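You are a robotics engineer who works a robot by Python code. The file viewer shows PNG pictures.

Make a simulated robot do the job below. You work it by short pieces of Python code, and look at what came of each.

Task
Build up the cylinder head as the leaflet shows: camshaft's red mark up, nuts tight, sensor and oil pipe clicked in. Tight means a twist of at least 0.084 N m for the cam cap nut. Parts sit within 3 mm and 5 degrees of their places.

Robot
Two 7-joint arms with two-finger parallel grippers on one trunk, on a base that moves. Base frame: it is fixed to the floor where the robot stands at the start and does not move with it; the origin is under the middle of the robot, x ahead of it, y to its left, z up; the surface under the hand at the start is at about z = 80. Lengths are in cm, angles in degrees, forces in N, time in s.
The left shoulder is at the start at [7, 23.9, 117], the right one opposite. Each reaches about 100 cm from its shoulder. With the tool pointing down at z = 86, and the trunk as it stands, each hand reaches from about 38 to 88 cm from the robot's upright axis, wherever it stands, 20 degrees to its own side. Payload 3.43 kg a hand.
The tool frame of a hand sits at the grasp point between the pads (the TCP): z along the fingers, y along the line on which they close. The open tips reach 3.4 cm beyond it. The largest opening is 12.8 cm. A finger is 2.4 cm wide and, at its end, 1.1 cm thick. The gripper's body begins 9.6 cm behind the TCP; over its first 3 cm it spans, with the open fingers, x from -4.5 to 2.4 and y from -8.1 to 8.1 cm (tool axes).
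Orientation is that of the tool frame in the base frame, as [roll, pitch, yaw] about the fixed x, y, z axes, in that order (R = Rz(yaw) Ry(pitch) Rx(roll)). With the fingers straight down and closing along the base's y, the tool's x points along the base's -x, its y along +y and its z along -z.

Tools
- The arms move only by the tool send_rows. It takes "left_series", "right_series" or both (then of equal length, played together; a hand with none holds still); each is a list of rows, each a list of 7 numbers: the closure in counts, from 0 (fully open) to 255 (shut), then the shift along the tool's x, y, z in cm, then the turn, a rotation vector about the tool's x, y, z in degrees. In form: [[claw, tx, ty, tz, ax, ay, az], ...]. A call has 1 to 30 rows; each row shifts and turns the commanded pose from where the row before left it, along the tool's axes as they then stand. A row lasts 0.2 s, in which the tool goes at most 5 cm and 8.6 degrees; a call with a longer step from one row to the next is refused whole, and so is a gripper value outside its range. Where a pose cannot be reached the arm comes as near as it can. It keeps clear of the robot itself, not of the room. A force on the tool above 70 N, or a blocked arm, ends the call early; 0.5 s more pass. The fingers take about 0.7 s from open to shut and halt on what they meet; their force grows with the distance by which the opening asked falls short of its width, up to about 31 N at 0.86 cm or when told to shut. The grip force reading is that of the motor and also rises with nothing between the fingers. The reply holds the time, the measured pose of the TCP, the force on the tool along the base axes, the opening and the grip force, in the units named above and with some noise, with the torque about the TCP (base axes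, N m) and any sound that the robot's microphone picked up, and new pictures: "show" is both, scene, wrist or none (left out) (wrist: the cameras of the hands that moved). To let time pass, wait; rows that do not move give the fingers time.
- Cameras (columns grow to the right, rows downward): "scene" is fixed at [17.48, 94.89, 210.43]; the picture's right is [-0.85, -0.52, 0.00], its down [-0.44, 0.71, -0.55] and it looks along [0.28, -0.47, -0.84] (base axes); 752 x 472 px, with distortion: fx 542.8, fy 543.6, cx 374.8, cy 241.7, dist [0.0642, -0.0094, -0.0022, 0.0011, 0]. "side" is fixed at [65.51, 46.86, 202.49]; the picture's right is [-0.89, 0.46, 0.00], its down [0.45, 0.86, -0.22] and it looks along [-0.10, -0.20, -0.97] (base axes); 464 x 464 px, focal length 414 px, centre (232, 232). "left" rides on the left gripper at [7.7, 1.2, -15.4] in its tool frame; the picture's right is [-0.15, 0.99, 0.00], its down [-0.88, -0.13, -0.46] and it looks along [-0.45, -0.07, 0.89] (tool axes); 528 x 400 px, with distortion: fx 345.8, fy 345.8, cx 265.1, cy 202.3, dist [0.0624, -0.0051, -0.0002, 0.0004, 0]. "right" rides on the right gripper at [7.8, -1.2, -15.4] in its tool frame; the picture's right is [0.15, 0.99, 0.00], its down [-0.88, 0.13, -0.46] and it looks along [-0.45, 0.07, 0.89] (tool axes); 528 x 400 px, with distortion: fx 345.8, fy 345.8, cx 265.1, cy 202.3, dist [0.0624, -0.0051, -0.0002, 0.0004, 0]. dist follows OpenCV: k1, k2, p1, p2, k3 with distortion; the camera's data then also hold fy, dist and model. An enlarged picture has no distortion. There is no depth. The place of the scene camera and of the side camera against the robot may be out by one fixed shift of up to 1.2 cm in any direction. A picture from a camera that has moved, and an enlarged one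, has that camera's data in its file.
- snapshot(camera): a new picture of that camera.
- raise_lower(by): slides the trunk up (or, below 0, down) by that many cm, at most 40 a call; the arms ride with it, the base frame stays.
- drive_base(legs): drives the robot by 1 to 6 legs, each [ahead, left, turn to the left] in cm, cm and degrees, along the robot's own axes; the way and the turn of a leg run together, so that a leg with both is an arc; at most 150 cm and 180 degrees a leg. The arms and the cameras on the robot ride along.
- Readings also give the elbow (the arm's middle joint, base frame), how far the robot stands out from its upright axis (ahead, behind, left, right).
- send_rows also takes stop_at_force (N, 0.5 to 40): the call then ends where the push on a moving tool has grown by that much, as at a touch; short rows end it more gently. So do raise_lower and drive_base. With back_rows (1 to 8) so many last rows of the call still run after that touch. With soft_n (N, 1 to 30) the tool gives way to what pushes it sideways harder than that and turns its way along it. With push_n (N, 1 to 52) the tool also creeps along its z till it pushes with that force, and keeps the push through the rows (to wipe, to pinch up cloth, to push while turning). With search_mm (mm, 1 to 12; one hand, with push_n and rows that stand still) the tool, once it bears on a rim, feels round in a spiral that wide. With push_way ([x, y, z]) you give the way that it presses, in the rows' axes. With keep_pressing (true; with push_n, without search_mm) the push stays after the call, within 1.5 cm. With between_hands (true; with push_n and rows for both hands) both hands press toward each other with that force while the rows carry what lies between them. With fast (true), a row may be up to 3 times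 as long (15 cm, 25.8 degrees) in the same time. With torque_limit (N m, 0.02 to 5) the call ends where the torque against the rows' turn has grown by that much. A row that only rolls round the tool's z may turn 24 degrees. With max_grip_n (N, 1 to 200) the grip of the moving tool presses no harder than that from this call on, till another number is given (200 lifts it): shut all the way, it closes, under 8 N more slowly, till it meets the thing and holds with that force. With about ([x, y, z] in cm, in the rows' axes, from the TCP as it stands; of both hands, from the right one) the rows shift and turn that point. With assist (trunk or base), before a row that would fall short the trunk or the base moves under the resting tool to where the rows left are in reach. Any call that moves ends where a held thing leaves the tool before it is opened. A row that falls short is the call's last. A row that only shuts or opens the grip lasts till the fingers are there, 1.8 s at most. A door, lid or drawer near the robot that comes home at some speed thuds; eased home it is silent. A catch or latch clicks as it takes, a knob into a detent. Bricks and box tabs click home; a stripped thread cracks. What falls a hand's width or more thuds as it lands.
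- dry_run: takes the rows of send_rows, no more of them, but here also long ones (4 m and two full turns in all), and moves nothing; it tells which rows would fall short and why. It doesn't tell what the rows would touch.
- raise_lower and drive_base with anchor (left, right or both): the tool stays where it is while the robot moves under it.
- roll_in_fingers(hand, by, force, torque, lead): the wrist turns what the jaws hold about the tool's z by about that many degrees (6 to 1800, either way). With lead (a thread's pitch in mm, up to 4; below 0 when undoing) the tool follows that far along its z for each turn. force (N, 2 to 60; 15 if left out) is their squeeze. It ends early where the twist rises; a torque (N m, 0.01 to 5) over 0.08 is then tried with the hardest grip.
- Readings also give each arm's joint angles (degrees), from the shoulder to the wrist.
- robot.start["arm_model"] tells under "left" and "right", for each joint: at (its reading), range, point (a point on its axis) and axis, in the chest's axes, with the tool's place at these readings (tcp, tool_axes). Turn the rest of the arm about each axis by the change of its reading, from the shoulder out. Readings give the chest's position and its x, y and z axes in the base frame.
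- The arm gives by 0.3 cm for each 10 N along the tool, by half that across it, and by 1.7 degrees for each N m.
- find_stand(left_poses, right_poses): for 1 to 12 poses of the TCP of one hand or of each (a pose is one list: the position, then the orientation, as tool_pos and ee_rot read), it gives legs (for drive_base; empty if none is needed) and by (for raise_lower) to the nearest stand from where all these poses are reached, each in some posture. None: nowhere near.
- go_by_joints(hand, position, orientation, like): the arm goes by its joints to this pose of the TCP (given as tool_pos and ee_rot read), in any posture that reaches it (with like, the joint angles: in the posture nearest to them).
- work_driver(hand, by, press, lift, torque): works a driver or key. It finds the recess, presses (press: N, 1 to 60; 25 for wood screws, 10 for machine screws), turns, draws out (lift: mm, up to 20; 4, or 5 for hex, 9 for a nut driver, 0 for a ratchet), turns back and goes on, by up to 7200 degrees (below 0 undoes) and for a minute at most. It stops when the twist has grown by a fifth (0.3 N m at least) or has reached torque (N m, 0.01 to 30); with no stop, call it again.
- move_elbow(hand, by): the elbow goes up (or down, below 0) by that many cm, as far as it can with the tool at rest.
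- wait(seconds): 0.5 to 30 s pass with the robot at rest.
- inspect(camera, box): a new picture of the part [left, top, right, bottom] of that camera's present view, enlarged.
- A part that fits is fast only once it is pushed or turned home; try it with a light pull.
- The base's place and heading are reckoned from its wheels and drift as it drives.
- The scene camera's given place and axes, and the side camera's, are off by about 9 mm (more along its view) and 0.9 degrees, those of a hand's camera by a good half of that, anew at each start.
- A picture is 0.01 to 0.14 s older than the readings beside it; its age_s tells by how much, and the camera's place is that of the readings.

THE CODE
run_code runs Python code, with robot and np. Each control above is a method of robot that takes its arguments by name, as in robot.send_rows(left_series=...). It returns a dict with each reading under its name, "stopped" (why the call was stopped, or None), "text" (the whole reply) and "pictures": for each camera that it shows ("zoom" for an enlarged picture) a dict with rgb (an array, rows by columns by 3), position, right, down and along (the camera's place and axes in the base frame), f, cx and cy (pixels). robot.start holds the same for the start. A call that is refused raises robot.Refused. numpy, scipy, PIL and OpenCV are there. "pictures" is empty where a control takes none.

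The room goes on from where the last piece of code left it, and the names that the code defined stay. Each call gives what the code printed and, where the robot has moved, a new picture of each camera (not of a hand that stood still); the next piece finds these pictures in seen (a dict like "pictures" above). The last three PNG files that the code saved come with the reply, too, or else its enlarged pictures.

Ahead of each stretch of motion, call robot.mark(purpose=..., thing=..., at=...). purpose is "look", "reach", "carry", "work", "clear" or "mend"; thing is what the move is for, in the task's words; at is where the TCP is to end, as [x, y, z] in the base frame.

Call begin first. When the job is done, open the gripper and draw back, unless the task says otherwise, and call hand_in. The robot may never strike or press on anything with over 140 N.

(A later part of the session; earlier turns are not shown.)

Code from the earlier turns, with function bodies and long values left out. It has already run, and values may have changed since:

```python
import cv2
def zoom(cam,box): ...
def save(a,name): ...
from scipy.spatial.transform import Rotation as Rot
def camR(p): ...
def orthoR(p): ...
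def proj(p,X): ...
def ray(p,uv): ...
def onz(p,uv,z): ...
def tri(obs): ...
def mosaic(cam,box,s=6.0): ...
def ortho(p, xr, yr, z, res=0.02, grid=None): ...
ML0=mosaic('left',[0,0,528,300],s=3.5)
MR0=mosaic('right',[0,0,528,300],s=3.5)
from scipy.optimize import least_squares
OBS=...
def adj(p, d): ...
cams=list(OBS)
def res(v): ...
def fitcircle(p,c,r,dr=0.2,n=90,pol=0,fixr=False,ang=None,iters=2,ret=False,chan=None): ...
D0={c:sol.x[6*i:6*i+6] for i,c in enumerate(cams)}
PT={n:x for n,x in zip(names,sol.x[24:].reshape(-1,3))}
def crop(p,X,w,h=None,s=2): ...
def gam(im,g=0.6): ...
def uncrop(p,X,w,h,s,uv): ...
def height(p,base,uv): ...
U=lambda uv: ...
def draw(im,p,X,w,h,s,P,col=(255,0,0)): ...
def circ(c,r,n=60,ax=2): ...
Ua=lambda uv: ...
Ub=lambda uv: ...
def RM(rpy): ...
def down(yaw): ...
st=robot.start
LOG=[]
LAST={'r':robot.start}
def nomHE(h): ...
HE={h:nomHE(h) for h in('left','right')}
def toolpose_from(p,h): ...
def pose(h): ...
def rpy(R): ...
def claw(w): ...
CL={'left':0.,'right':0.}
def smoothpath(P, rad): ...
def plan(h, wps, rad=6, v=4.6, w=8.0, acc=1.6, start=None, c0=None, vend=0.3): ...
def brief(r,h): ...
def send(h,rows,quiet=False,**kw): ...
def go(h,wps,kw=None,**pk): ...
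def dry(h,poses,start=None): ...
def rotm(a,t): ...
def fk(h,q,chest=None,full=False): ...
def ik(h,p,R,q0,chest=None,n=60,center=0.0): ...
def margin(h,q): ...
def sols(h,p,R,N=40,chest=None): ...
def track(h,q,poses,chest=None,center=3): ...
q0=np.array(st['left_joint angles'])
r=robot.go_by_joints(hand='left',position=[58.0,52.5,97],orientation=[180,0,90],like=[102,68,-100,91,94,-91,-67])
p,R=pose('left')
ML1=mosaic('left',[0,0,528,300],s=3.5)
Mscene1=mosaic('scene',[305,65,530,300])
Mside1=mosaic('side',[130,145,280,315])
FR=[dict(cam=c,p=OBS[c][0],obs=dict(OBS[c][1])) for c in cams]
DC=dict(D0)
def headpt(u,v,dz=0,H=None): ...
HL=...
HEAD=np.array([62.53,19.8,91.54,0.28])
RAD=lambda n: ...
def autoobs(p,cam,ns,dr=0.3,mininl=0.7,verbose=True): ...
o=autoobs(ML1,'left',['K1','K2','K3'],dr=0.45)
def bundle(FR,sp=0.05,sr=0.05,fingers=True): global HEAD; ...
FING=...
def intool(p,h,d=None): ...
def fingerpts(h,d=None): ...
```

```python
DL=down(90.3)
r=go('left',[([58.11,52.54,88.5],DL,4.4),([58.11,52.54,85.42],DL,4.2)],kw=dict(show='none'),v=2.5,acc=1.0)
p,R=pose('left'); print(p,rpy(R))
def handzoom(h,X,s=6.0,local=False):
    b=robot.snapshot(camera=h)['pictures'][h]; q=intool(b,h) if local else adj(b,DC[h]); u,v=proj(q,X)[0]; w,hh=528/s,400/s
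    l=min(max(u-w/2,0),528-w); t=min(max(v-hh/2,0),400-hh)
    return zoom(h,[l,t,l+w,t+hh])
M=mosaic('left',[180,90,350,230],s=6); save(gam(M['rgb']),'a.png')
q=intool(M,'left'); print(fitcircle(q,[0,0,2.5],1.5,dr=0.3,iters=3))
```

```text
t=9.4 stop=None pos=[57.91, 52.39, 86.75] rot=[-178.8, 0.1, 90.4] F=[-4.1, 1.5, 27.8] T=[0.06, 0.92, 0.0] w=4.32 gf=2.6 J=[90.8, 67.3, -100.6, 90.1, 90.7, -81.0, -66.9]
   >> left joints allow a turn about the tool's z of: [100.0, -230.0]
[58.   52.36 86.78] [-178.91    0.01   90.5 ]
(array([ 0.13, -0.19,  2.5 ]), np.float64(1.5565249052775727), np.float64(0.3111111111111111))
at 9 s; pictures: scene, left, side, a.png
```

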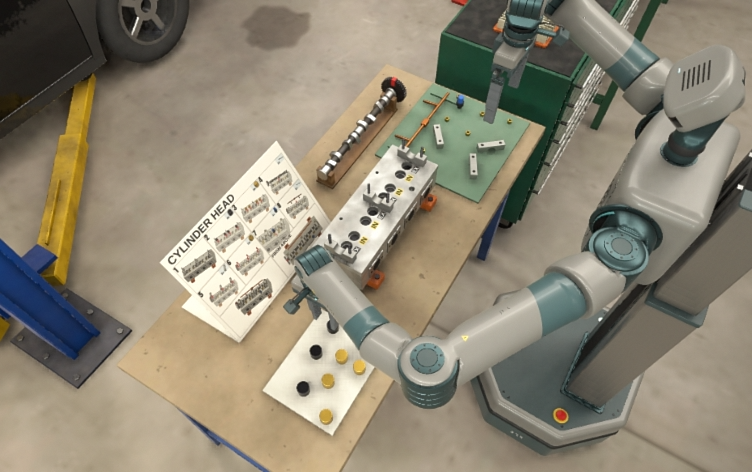

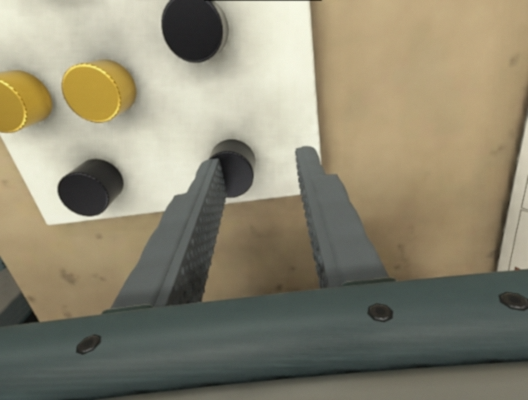

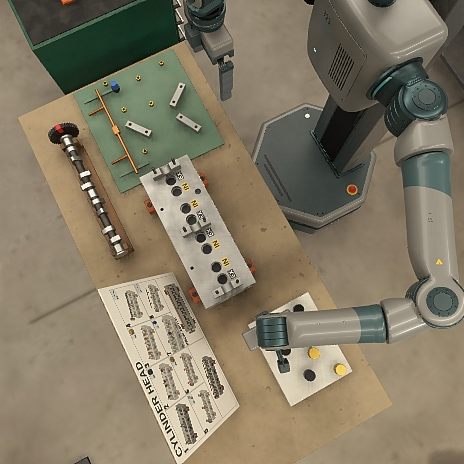

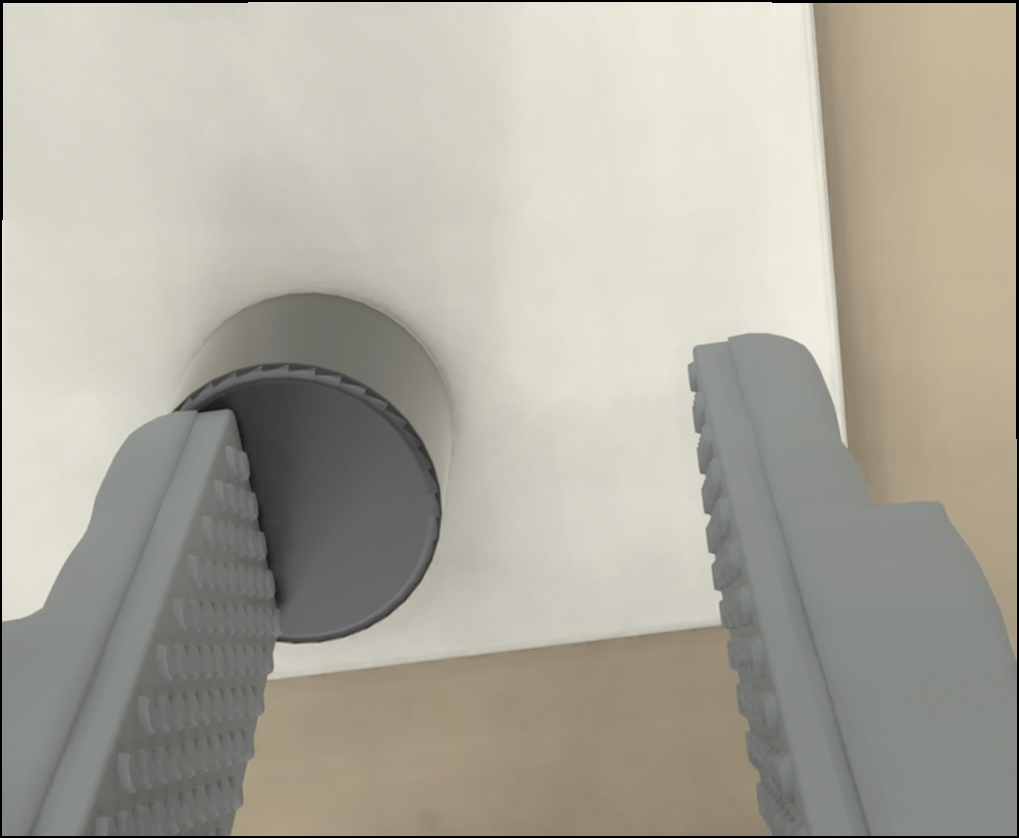

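```python
ML2=mosaic('left',[0,0,528,300],s=3.5)
q=adj(ML2,DC['left'])
im=ML2['rgb'].copy()
for n in ['K1','K2','K3','Y1','Y2']:
    for a in proj(q,circ(PT[n],1.5)): cv2.circle(im,tuple(map(int,a)),2,(255,0,0),-1)
for n in ['t1','t2']: cv2.circle(im,tuple(map(int,proj(q,PT[n])[0])),4,(255,0,0),-1)
save(im,'a.png')
Ms=mosaic('scene',[255,280,395,440]); q=adj(Ms,DC['scene']); im=Ms['rgb'].copy()
for n in ['K1','K2','K3','K4','Y1','Y2','Y3','Y4']:
    for a in proj(q,circ(PT[n],1.5,30)): cv2.circle(im,tuple(map(int,a)),1,(255,0,0),-1)
save(im,'b.png')
print(LAST['r']['text'])
rows,P,R=plan('left',[([58.11,52.54,88.5],DL,4.4),([58.11,52.54,85.42],DL,4.2)],v=2.5,acc=1.0,start=toolpose_from(ML1,'left'),c0=0); print(np.array(rows))
```

```text
t: 9.4
left_tool_pos: [57.91, 52.39, 86.75]
left_ee_rot: [-178.8, 0.1, 90.4]
left_ft_force: [-4.1, 1.5, 27.8]
left_wrist_torque: [0.06, 0.92, 0.0]
left_grip_width: 4.32
left_finger_force: 2.6
left_joint angles: [90.8, 67.3, -100.6, 90.1, 90.7, -81.0, -66.9]
left_elbow: [26.71, 62.11, 115.77]
right_tool_pos: [43.8, -5.37, 120.05]
right_ee_rot: [-180.0, -0.1, -179.9]
right_ft_force: [0.3, -0.7, 0.2]
right_wrist_torque: [0.01, -0.01, 0.01]
right_grip_width: 12.8
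right_finger_force: 0.1
right_joint angles: [104.1, 18.8, -60.7, 110.9, -63.1, 115.3, -78.2]
right_elbow: [46.51, -35.09, 128.04]
left joints allow a turn about the tool's z of: [100.0, -230.0]
trunk travel left (down, up): [-64.6, 29.4]
robot x, y, heading: [-0.22, -0.17, -0.0]
stands out: [64.8, 29.9, 69.3, 42.7]
chest position: [0.21, 0.01, 116.41]
chest axes: [[1.0, 0.0003, -0.0011], [-0.0003, 1.0, 0.0005], [0.0011, -0.0005, 1.0]]
[[ 15.67  -0.     0.     0.8    0.01   0.    -0.05]
 [ 50.94  -0.     0.01   1.8    0.02   0.01  -0.1 ]
 [104.87  -0.01   0.01   2.48   0.03   0.01  -0.16]
 [167.46  -0.01   0.01   2.49   0.04   0.01  -0.18]
 [169.15  -0.     0.01   2.05   0.     0.     0.  ]
 [170.54  -0.     0.     1.35   0.     0.     0.  ]
 [171.33  -0.     0.     0.65   0.     0.     0.  ]]
at 9 s; pictures: a.png, b.png
```

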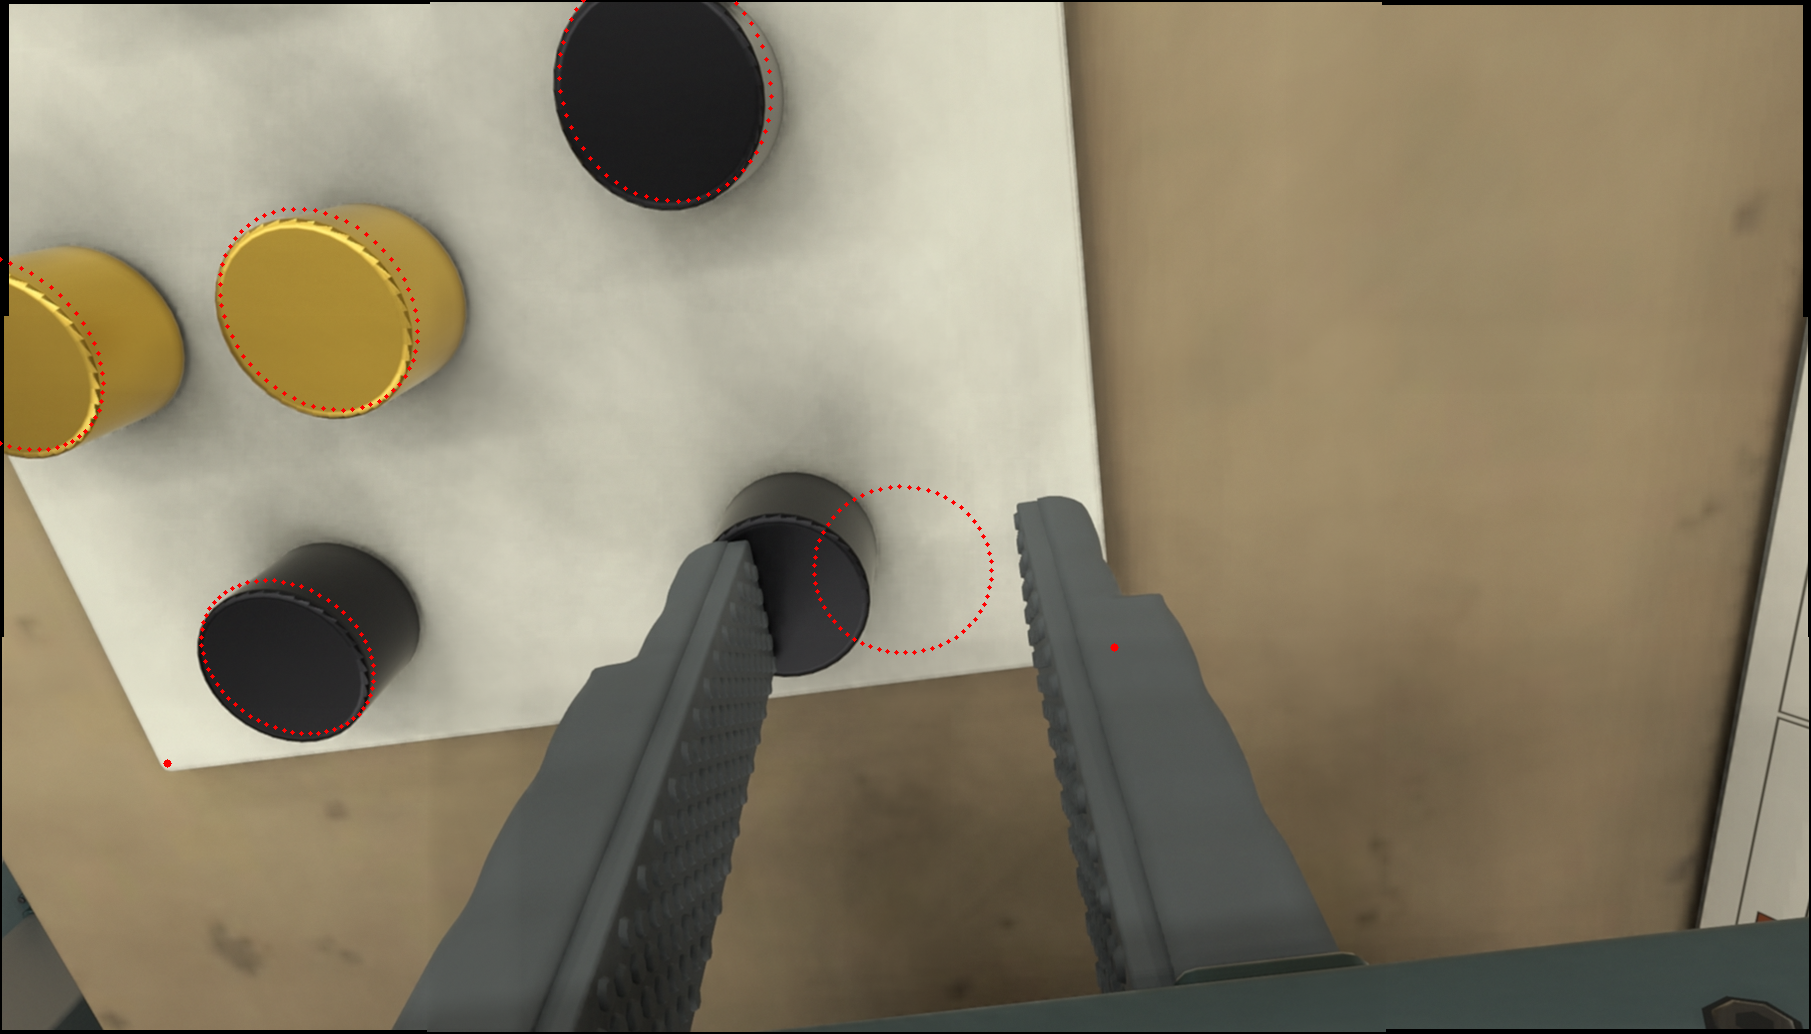

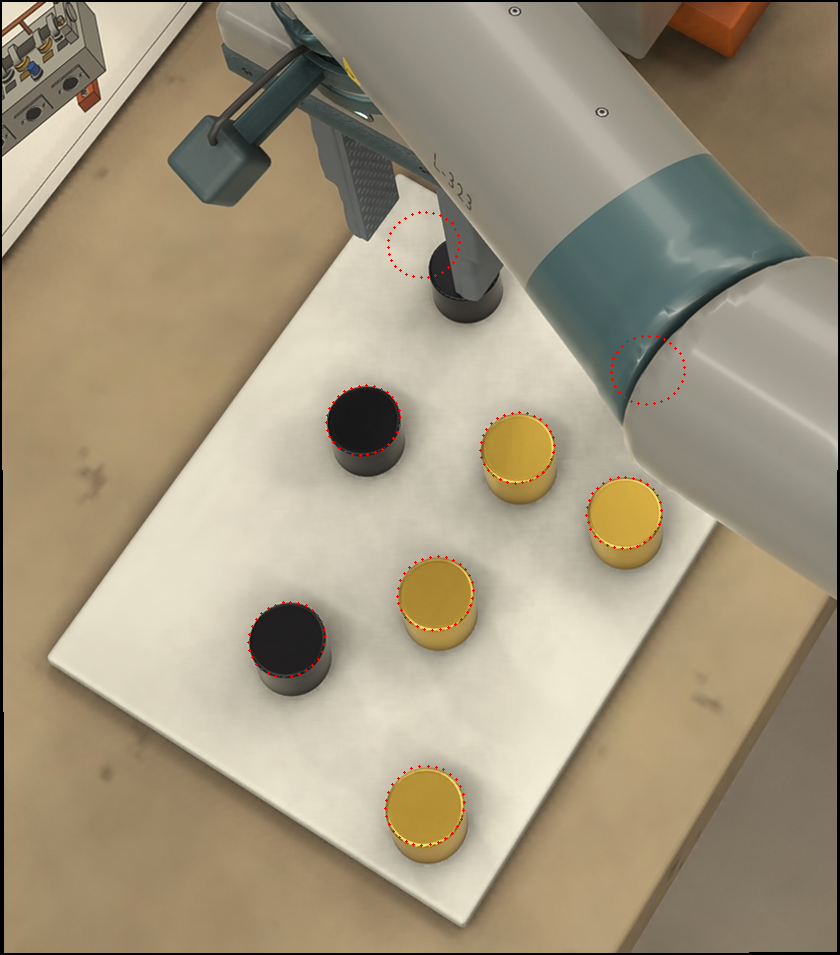

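```python
o=autoobs(ML2,'left',['K2'],dr=0.45)
q=adj(ML2,DC['left'])
for n,ang in (('K3',np.linspace(150,380,60)),('K2',None)):
    print(n,fitcircle(q,PT[n]+[-0.07,-0.15,0],1.5,dr=0.2,iters=3,ang=ang),PT[n])
print('K1 hand',fitcircle(q,[56.1,52.3,82.94],1.5,dr=0.3,iters=3,ang=np.linspace(-90,100,60)))
q=adj(Ms,DC['scene'])
for n in ['K3','K4']: print(n,fitcircle(q,PT[n],1.5,dr=0.2,iters=3),PT[n])
print('K1 scene bottom',fitcircle(q,[56.0,52.5,80.34],1.5,dr=0.3,iters=3,ang=np.linspace(50,190,60),fixr=True))
print('K3 scene bottom',fitcircle(q,PT['K3']-[0,0,2.6],1.5,dr=0.3,iters=3,ang=np.linspace(50,190,60),fixr=True))
z=zoom('scene',[312,305,352,345]); save(gam(z['rgb']),'a.png')
z=zoom('side',[255,305,315,365]); save(gam(z['rgb']),'b.png')
q=intool(M,'left')
for uv,y in (((232,409),-2.16),((279,612),-2.16),((694,347),2.16)):
    d=ray(q,uv)[0]; print(q['position']+d*(3.4-q['position'][2])/d[2])
```

```text
left ['K2:[-0.15 -0.15] r1.498 i0.93']
K3 (array([55.67, 60.15, 82.94]), np.float64(1.5043898874158028), np.float64(1.0)) [55.79 60.26 82.94]
K2 (array([46.92, 52.15, 82.95]), np.float64(1.4975390842937106), np.float64(0.9666666666666667)) [47.08 52.3  82.95]
K1 hand (array([55.99, 52.35, 82.94]), np.float64(1.50898131958568), np.float64(0.9))
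K3 (array([55.78, 60.28, 82.94]), np.float64(1.502280350526177), np.float64(0.9888888888888889)) [55.79 60.26 82.94]
K4 (array([53.1 , 69.29, 82.94]), np.float64(1.5030674409228544), np.float64(1.0)) [53.11 69.29 82.94]
K1 scene bottom (array([56.18, 52.42, 80.34]), 1.5, np.float64(1.0))
K3 scene bottom (array([55.87, 60.2 , 80.34]), 1.5, np.float64(1.0))
[ 1.26 -2.2   3.4 ]
[-0.9  -2.17  3.4 ]
[1.24 2.21 3.4 ]
at 9 s; pictures: a.png, b.png
```

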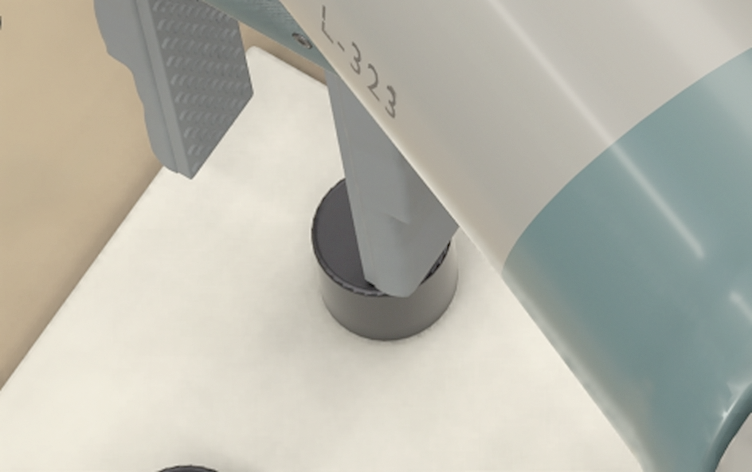

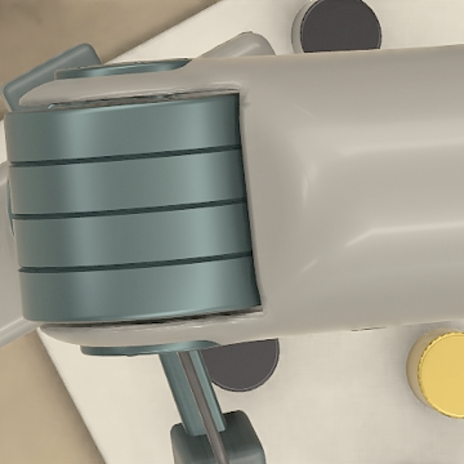

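```python
TIP=3.7
robot.mark(purpose='mend',thing='black tappet',at=[58.1,52.5,87.7])
c=CL['left']
r=send('left',[[c,0,0,-0.8,0,0,0],[c,0,0,-1.0,0,0,0],[c,0,0,-0.5,0,0,0]],show='none')
p,R=pose('left'); print(p,rpy(R))
ML3=mosaic('left',[0,0,528,300],s=3.5)
q=adj(ML3,DC['left'])
print('K2',fitcircle(q,PT['K2'],1.5,dr=0.3,iters=3),PT['K2'])
print('K3',fitcircle(q,PT['K3'],1.5,dr=0.3,iters=3,ang=np.linspace(150,380,60)),PT['K3'])
print('K1 hand',fitcircle(q,[56.1,52.5,82.94],1.5,dr=0.3,iters=3,ang=np.linspace(-90,120,60)))
```

```text
t=10.5 stop=None pos=[57.99, 52.46, 87.64] rot=[-179.8, 0.0, 90.5] F=[-0.4, 0.9, 0.4] T=[0.01, -0.01, 0.04] w=4.23 gf=0.1 J=[91.6, 68.5, -99.8, 91.9, 90.3, -81.6, -66.2]
   >> left joints allow a turn about the tool's z of: [100.0, -230.0]
[57.82 52.56 87.73] [179.97   0.17  90.43]
K2 (array([46.79, 52.26, 82.95]), np.float64(1.4967698103586524), np.float64(0.9666666666666667)) [47.08 52.3  82.95]
K3 (array([55.54, 60.24, 82.94]), np.float64(1.5023934273199298), np.float64(1.0)) [55.79 60.26 82.94]
K1 hand (array([56.  , 52.49, 82.94]), np.float64(1.5079083651197365), np.float64(0.95))
at 11 s; pictures: scene, left, side, 194_zoom.png, 195_zoom.png, 196_zoom.png
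```

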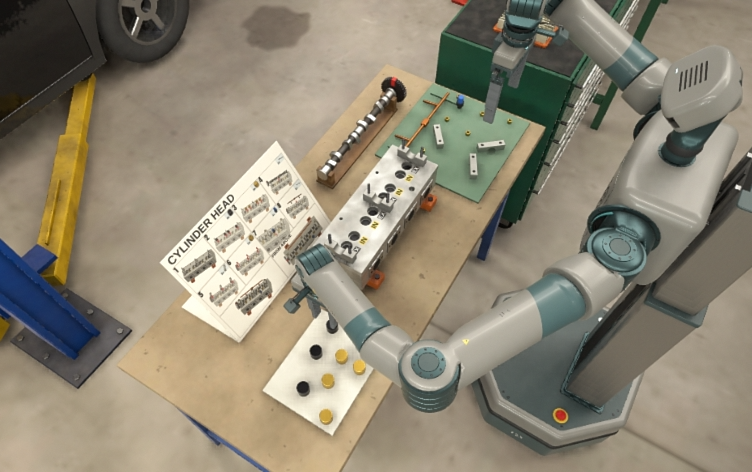

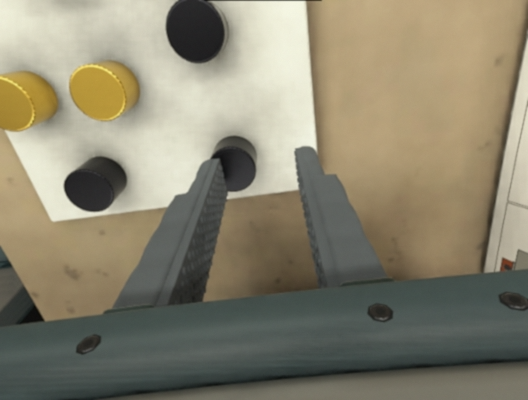

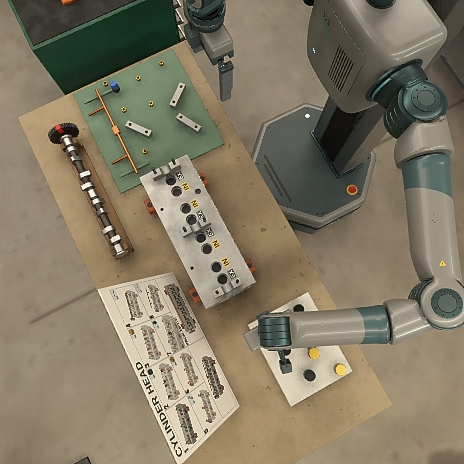

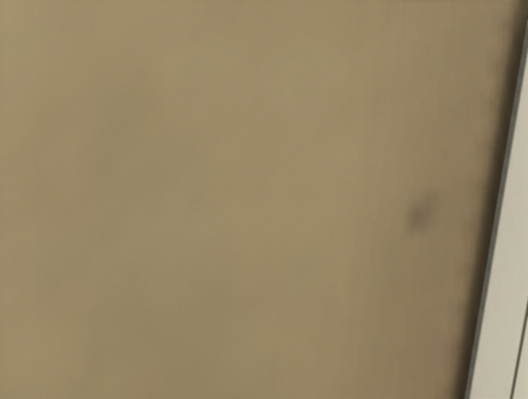

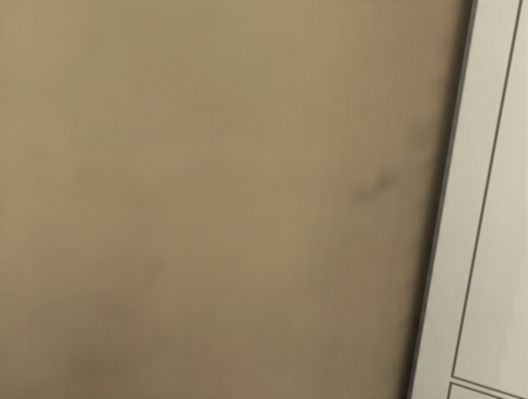

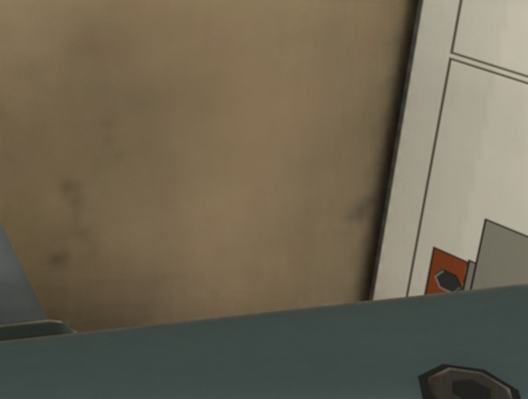

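```python
def applyrows(p,R,rows):
    for a in rows: p=p+R@np.array(a[1:4]); R=R@Rot.from_rotvec(a[4:7],degrees=True).as_matrix()
    return p,R
rows0,_,_=plan('left',[([58.11,52.54,88.5],DL,4.4),([58.11,52.54,85.42],DL,4.2)],v=2.5,acc=1.0,start=toolpose_from(ML1,'left'),c0=0)
CMD={'left':applyrows(np.array([58.0,52.5,97]),down(90),rows0+[[0,0,0,-2.3,0,0,0]]),'right':(np.array([43.9,-5.25,120.1]),down(180))}
print(CMD['left'][0],rpy(CMD['left'][1]))
def meas(h,r=None):
    r=r or LAST['r']; p1,R1=pose(h); p2=np.array(r[h+'_tool_pos']); R2=RM(r[h+'_ee_rot'])
    return (p1+p2)/2,Rot.from_matrix(np.array([R1,R2])).mean().as_matrix()
def send(h,rows,quiet=False,**kw):
    r=None; kw.setdefault('show','none')
    for i in range(0,len(rows),30):
        ch=rows[i:i+30]
        r=robot.send_rows(**{h+'_series':ch},**kw); LOG.append(r); LAST['r']=r; CL[h]=ch[-1][0]
        p,R=applyrows(*CMD[h],ch)
        if r['stopped'] or any(k in kw for k in('push_n','soft_n')): CMD[h]=(meas(h,r)[0],R)
        else: CMD[h]=(p,R)
        if not quiet: brief(r,h)
        if r['stopped']: break
    return r
def go(h,wps,kw=None,**pk):
    rows,P,R=plan(h,wps,start=CMD[h],**pk); return send(h,rows,**(kw or {}))
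def brief(r,h):
    print(f"t={r['t']} stop={r['stopped']} pos={r[h+'_tool_pos']} cmd={CMD[h][0].round(2)} rot={r[h+'_ee_rot']} F={r[h+'_ft_force']} T={r[h+'_wrist_torque']} w={r[h+'_grip_width']} gf={r[h+'_finger_force']} J={np.round(r[h+'_joint angles']).astype(int).tolist()}")
    known=('t:','left_','right_','trunk','robot x','stands','chest','left joints allow','right joints allow')
    ex=[l for l in r['text'].split('\n') if l.strip() and not l.startswith(known)]
    if ex: print('   >>',' | '.join(ex))
def atpose(p,h,T=None,raw=False):
    t,R=T or CMD[h]; q=dict(p); q['position']=t+R@HE[h][0]; q['right'],q['down'],q['along']=HE[h][1]@R.T
    return q if raw else adj(q,DC[h])
def thumb(im,name='a.png',w=600):
    k=w/im.shape[1]; save(cv2.resize(im,None,fx=k,fy=k,interpolation=cv2.INTER_AREA) if k<1 else im,name)
q=atpose(ML3,'left')
print('K2',fitcircle(q,PT['K2'],1.5,dr=0.3,iters=3),PT['K2'])
k1=fitcircle(q,[56.2,52.5,82.94],1.5,dr=0.3,iters=3,ang=np.linspace(-90,120,60)); print(k1); k1=k1[0]
ZG=82.94-0.9+TIP
robot.mark(purpose='reach',thing='black tappet',at=[k1[0],k1[1],ZG])
r=go('left',[([k1[0],k1[1],87.7],DL),([k1[0],k1[1],ZG],DL)],rad=0.6,v=0.8,acc=0.5,kw=dict(stop_at_force=5))
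M=mosaic('left',[180,90,350,230],s=6); thumb(gam(M['rgb']))
q=atpose(M,'left'); print(fitcircle(q,k1,1.5,dr=0.3,iters=3))
```

```text
[58.03 52.48 87.68] [-179.9    -0.03   90.48]
K2 (array([47.02, 52.2 , 82.95]), np.float64(1.4941743626633537), np.float64(0.9666666666666667)) [47.08 52.3  82.95]
(array([56.21, 52.44, 82.94]), np.float64(1.5022126475782982), np.float64(0.95))
t=12.4 stop=None pos=[56.26, 52.52, 85.86] cmd=[56.21 52.44 85.74] rot=[-179.8, 0.0, 90.5] F=[0.3, -0.3, -0.2] T=[-0.06, -0.03, 0.02] w=4.23 gf=0.1 J=[90, 70, -100, 95, 89, -80, -65]
(array([56.17, 52.42, 82.94]), np.float64(1.4989068957415956), np.float64(0.9333333333333333))
at 12 s; pictures: scene, left, side, a.png
```

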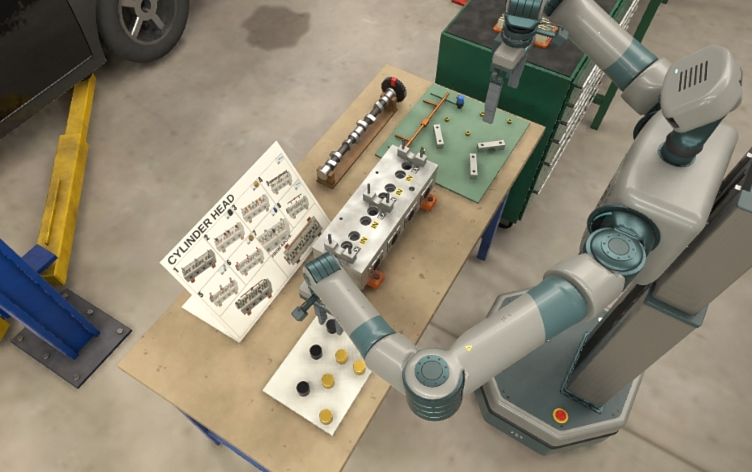

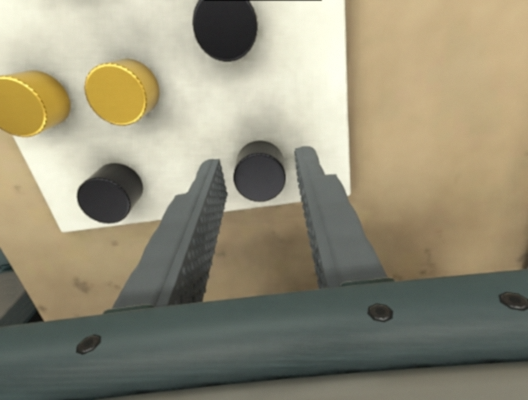

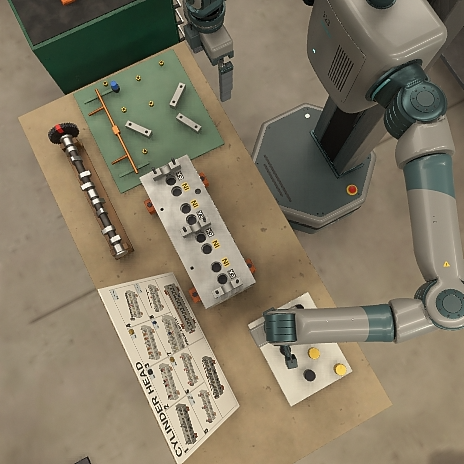

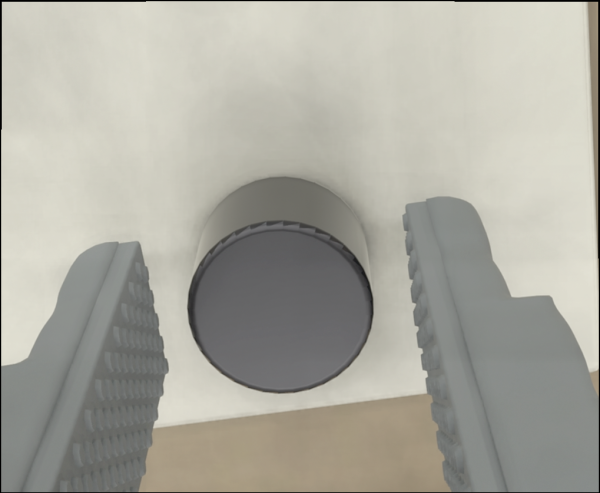

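```python
def grip(h,w=0,**kw):
    return send(h,[[claw(w),0,0,0,0,0,0]],**kw)
r=grip('left')
b=PT['b8']; print(b)
robot.mark(purpose='carry',thing='black tappet',at=[b[0],b[1],95.65])
p=CMD['left'][0]
r=go('left',[([p[0],p[1],106.5],DL),([b[0],b[1],106.5],DL),([b[0],b[1],98.4],DL)],rad=[(10,7),(4,4)])
M=mosaic('left',[150,30,390,290],s=6); save(gam(M['rgb']),'a.png')
```

```text
t=13.0 stop=None pos=[56.27, 52.55, 85.84] cmd=[56.21 52.44 85.74] rot=[-179.7, 0.1, 90.5] F=[0.9, -0.7, 0.7] T=[0.0, -0.01, -0.01] w=2.84 gf=30.5 J=[90, 70, -100, 95, 89, -80, -65]
[62.6  35.47 91.64]
t=16.2 stop=None pos=[62.62, 35.68, 98.48] cmd=[62.6  35.47 98.4 ] rot=[-179.7, 0.0, 90.5] F=[1.0, 0.0, -0.9] T=[-0.01, -0.02, -0.02] w=2.84 gf=31.3 J=[99, 53, -94, 96, 96, -92, -47]
at 16 s; pictures: scene, left, side, a.png
```

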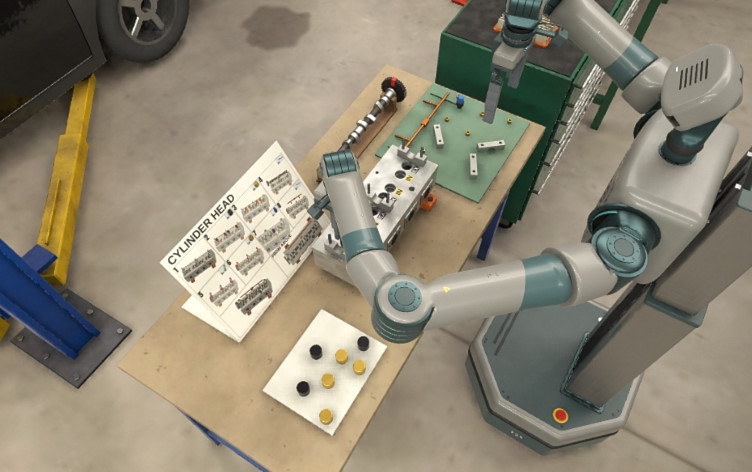

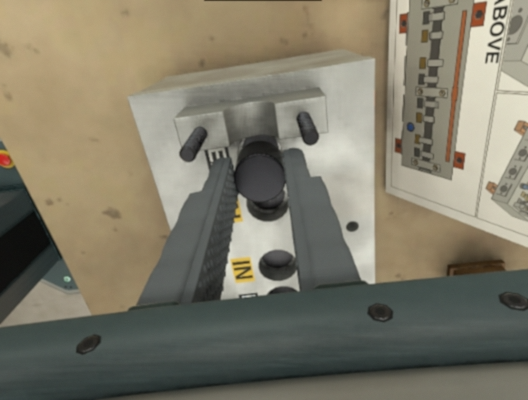

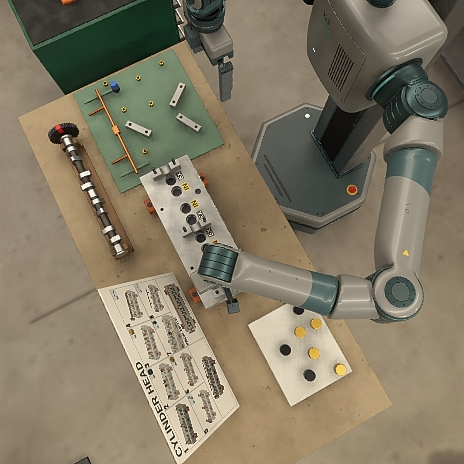

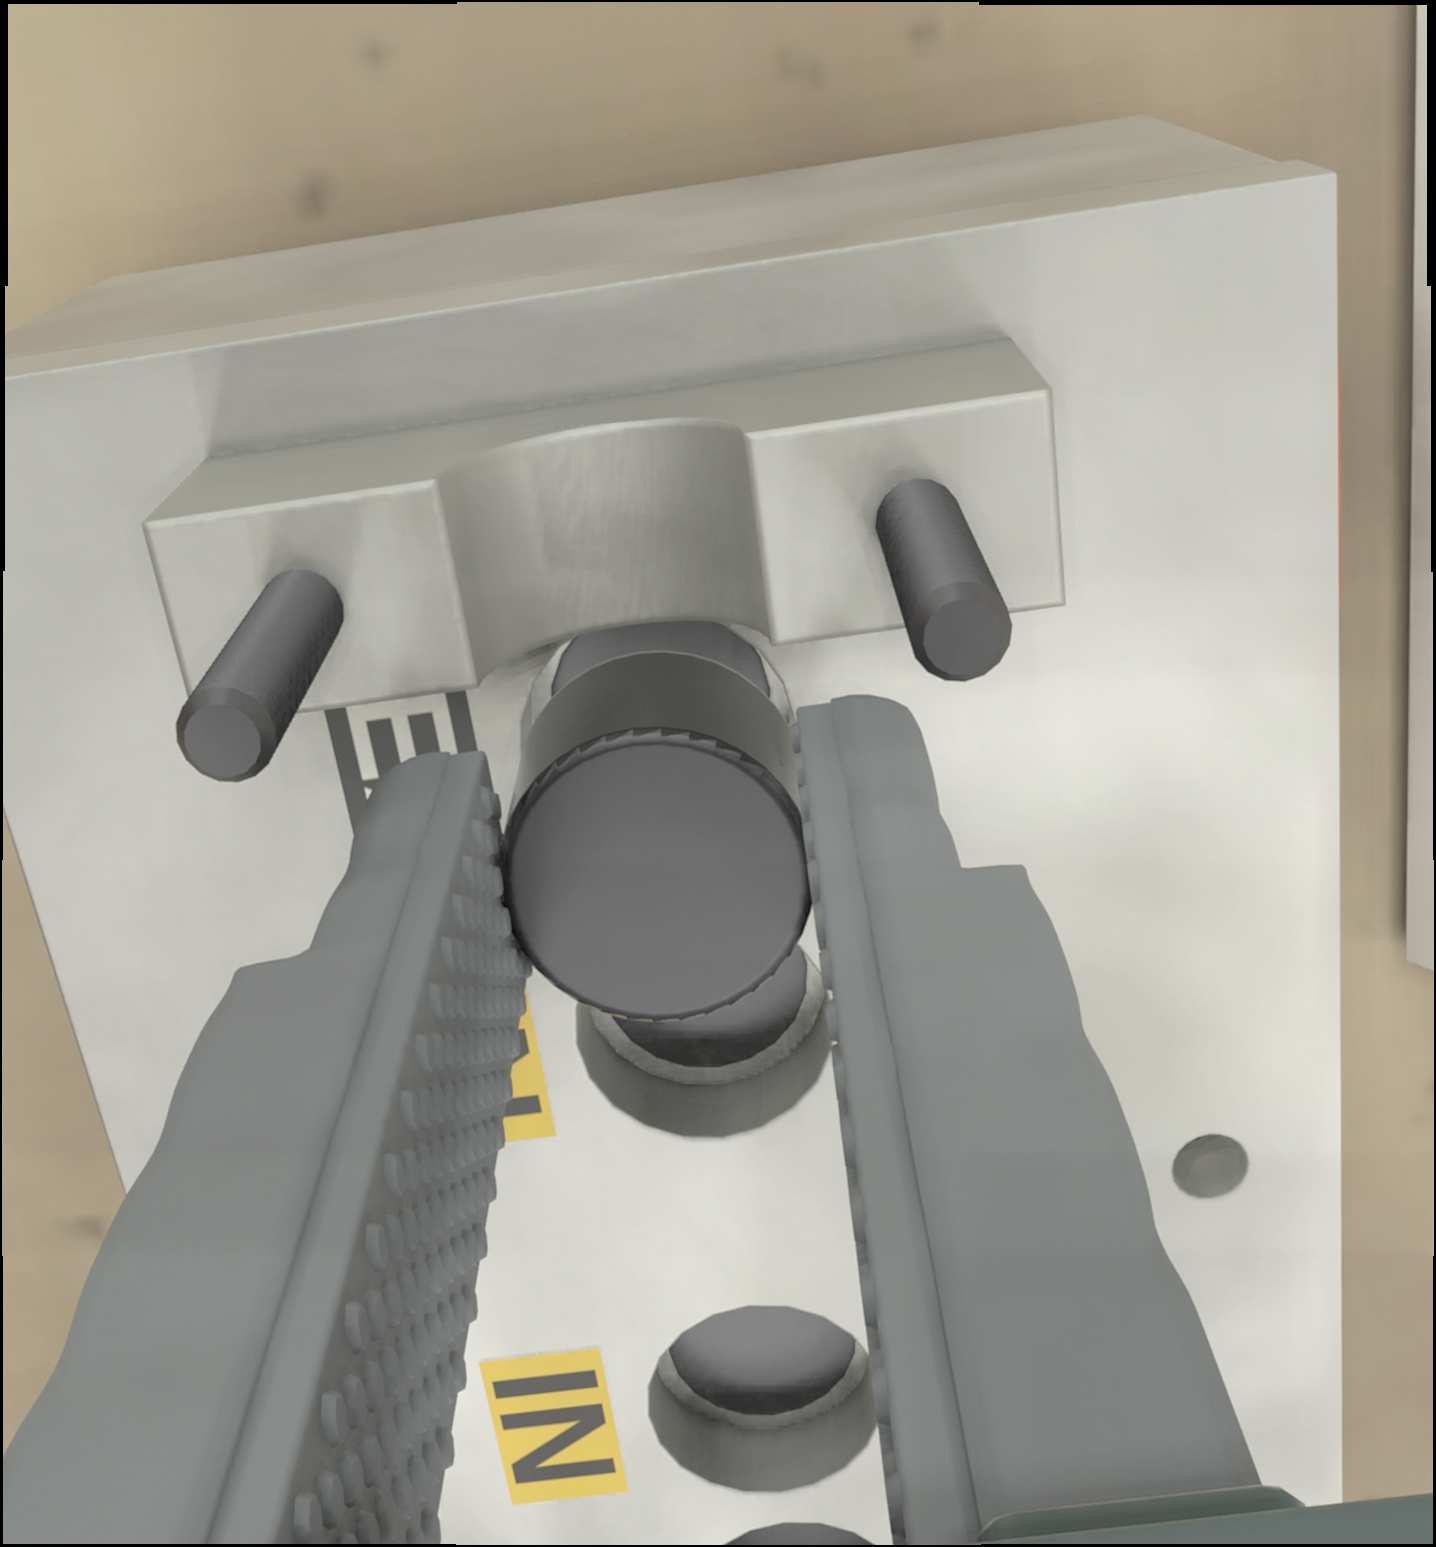

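```python
def headR(H=None):
    H=HEAD if H is None else H; return Rot.from_euler('z',H[3],degrees=True).as_matrix()
def toW(L,H=None):  # L in head axes (v=x,u=y,z)
    H=HEAD if H is None else H; return np.asarray(L,float)@headR(H).T+H[:3]
def toH(X,H=None):
    H=HEAD if H is None else H; return (np.asarray(X,float)-H[:3])@headR(H)
def seg(a,b,step=0.15,trim=0.15):
    a=np.array(a,float);b=np.array(b,float);L=np.linalg.norm(b-a);t=(b-a)/L
    s=np.arange(trim,L-trim+1e-6,step); return a+s[:,None]*t,np.tile(t,(len(s),1))
def ring(c,r,n=60):
    th=np.linspace(0,2*np.pi,n,endpoint=False)
    return np.array(c,float)+r*np.c_[np.cos(th),np.sin(th),0*th],np.c_[-np.sin(th),np.cos(th),0*th]
def rect(x0,x1,y0,y1,z,**k):
    c=[(x0,y0,z),(x1,y0,z),(x1,y1,z),(x0,y1,z)]; o=[seg(c[i],c[(i+1)%4],**k) for i in range(4)]
    return np.vstack([a for a,b in o]),np.vstack([b for a,b in o])
def edgesearch(q,P,T,pol,rng_px,img=None):
    # outward normal = T x up in the plane; pol=+1: brighter outside, -1 darker outside, 0 any (colour)
    uv=proj(q,P); t=proj(q,P+0.01*T)-uv; t/=np.linalg.norm(t,axis=1)[:,None]; n=np.c_[-t[:,1],t[:,0]]
    out=proj(q,P+0.01*np.cross(T,[0,0,1.]))-uv; sg=np.sign((out*n).sum(1)); sg[sg==0]=1; n*=sg[:,None]
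    if '_s' not in q: q['_s']=cv2.GaussianBlur(q['rgb'].astype(np.float32),(0,0),0.9)
    im=q['_s']; s=np.arange(-rng_px-1,rng_px+1.01,0.5)
    X=(uv[:,0:1]+n[:,0:1]*s).astype(np.float32); Y=(uv[:,1:2]+n[:,1:2]*s).astype(np.float32)
    pr=cv2.remap(im,X,Y,cv2.INTER_LINEAR); g=np.gradient(pr,axis=1)*2
    gm=np.linalg.norm(g,axis=2)/1.732; gl=g.mean(2); g=np.where(pol[:,None]==0,gm,pol[:,None]*gl)
    k=g[:,2:-2].argmax(1)+2; i=np.arange(len(P)); den=g[i,k-1]-2*g[i,k]+g[i,k+1]
    off=np.clip(0.5*(g[i,k-1]-g[i,k+1])/np.where(abs(den)<1e-9,-1e-9,den),-1,1)
    H,W=im.shape[:2]; ok=(uv[:,0]>rng_px+8)&(uv[:,0]<W-rng_px-8)&(uv[:,1]>rng_px+8)&(uv[:,1]<H-rng_px-8)&(g[i,k]>2.0)
    return uv+n*(s[k]+off*0.5)[:,None],n,ok,g[i,k]
# measure labels and outline in head axes from the side and scene views
qs=adj(Mside1,DC['side']); 
xs=np.arange(8.5,-8.5,-0.025); ys=np.arange(21.5,-21.5,-0.025); Xg,Yg=np.meshgrid(xs,ys,indexing='ij')
uv=proj(qs,toW(np.c_[Xg.ravel(),Yg.ravel(),0*Xg.ravel()])).astype(np.float32).reshape(Xg.shape+(2,))
im=cv2.remap(qs['rgb'],uv[...,0],uv[...,1],cv2.INTER_CUBIC); save(im,'a.png')
yel=((im[...,0].astype(int)-im[...,2])>80)&(Xg<-1)&(Xg>-4.5)
n,lab,stt,_=cv2.connectedComponentsWithStats(yel.astype(np.uint8))
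for s_ in stt[1:]:
    if s_[4]>1000: print('u',ys[s_[0]]+.0125,ys[s_[0]+s_[2]-1]-.0125,'v',xs[s_[1]]+.0125,xs[s_[1]+s_[3]-1]-.0125)
for n in ['hfm','hfp','hnm','hnp','s1n','s1f','s2n','s3n','s3f','sh','p1','p2']: print(n,toH(PT[n]))
```

```text
u 13.23750000000047 10.812500000000608 v -1.9875000000001493 -3.6375000000001725
u 7.61250000000079 5.187500000000926 v -1.9875000000001493 -3.6375000000001725
u -5.212499999998481 -7.637499999998345 v -1.9875000000001493 -3.612500000000172
u -10.812499999998163 -13.262499999998024 v -1.9875000000001493 -3.612500000000172
hfm [  7.48 -20.46   0.03]
hfp [ 7.5  20.52 -0.16]
hnm [ -7.45 -20.46  -0.03]
hnp [-7.46 20.52 -0.05]
s1n [ -2.92 -18.4    6.54]
s1f [  2.86 -18.44   6.49]
s2n [-2.96  0.12  6.73]
s3n [-2.91 18.4   6.56]
s3f [ 2.82 18.42  6.52]
sh [-5.21 -9.21  0.01]
p1 [ 5.91 -9.22 -0.  ]
p2 [5.91 9.22 0.  ]
at 16 s; pictures: a.png
```

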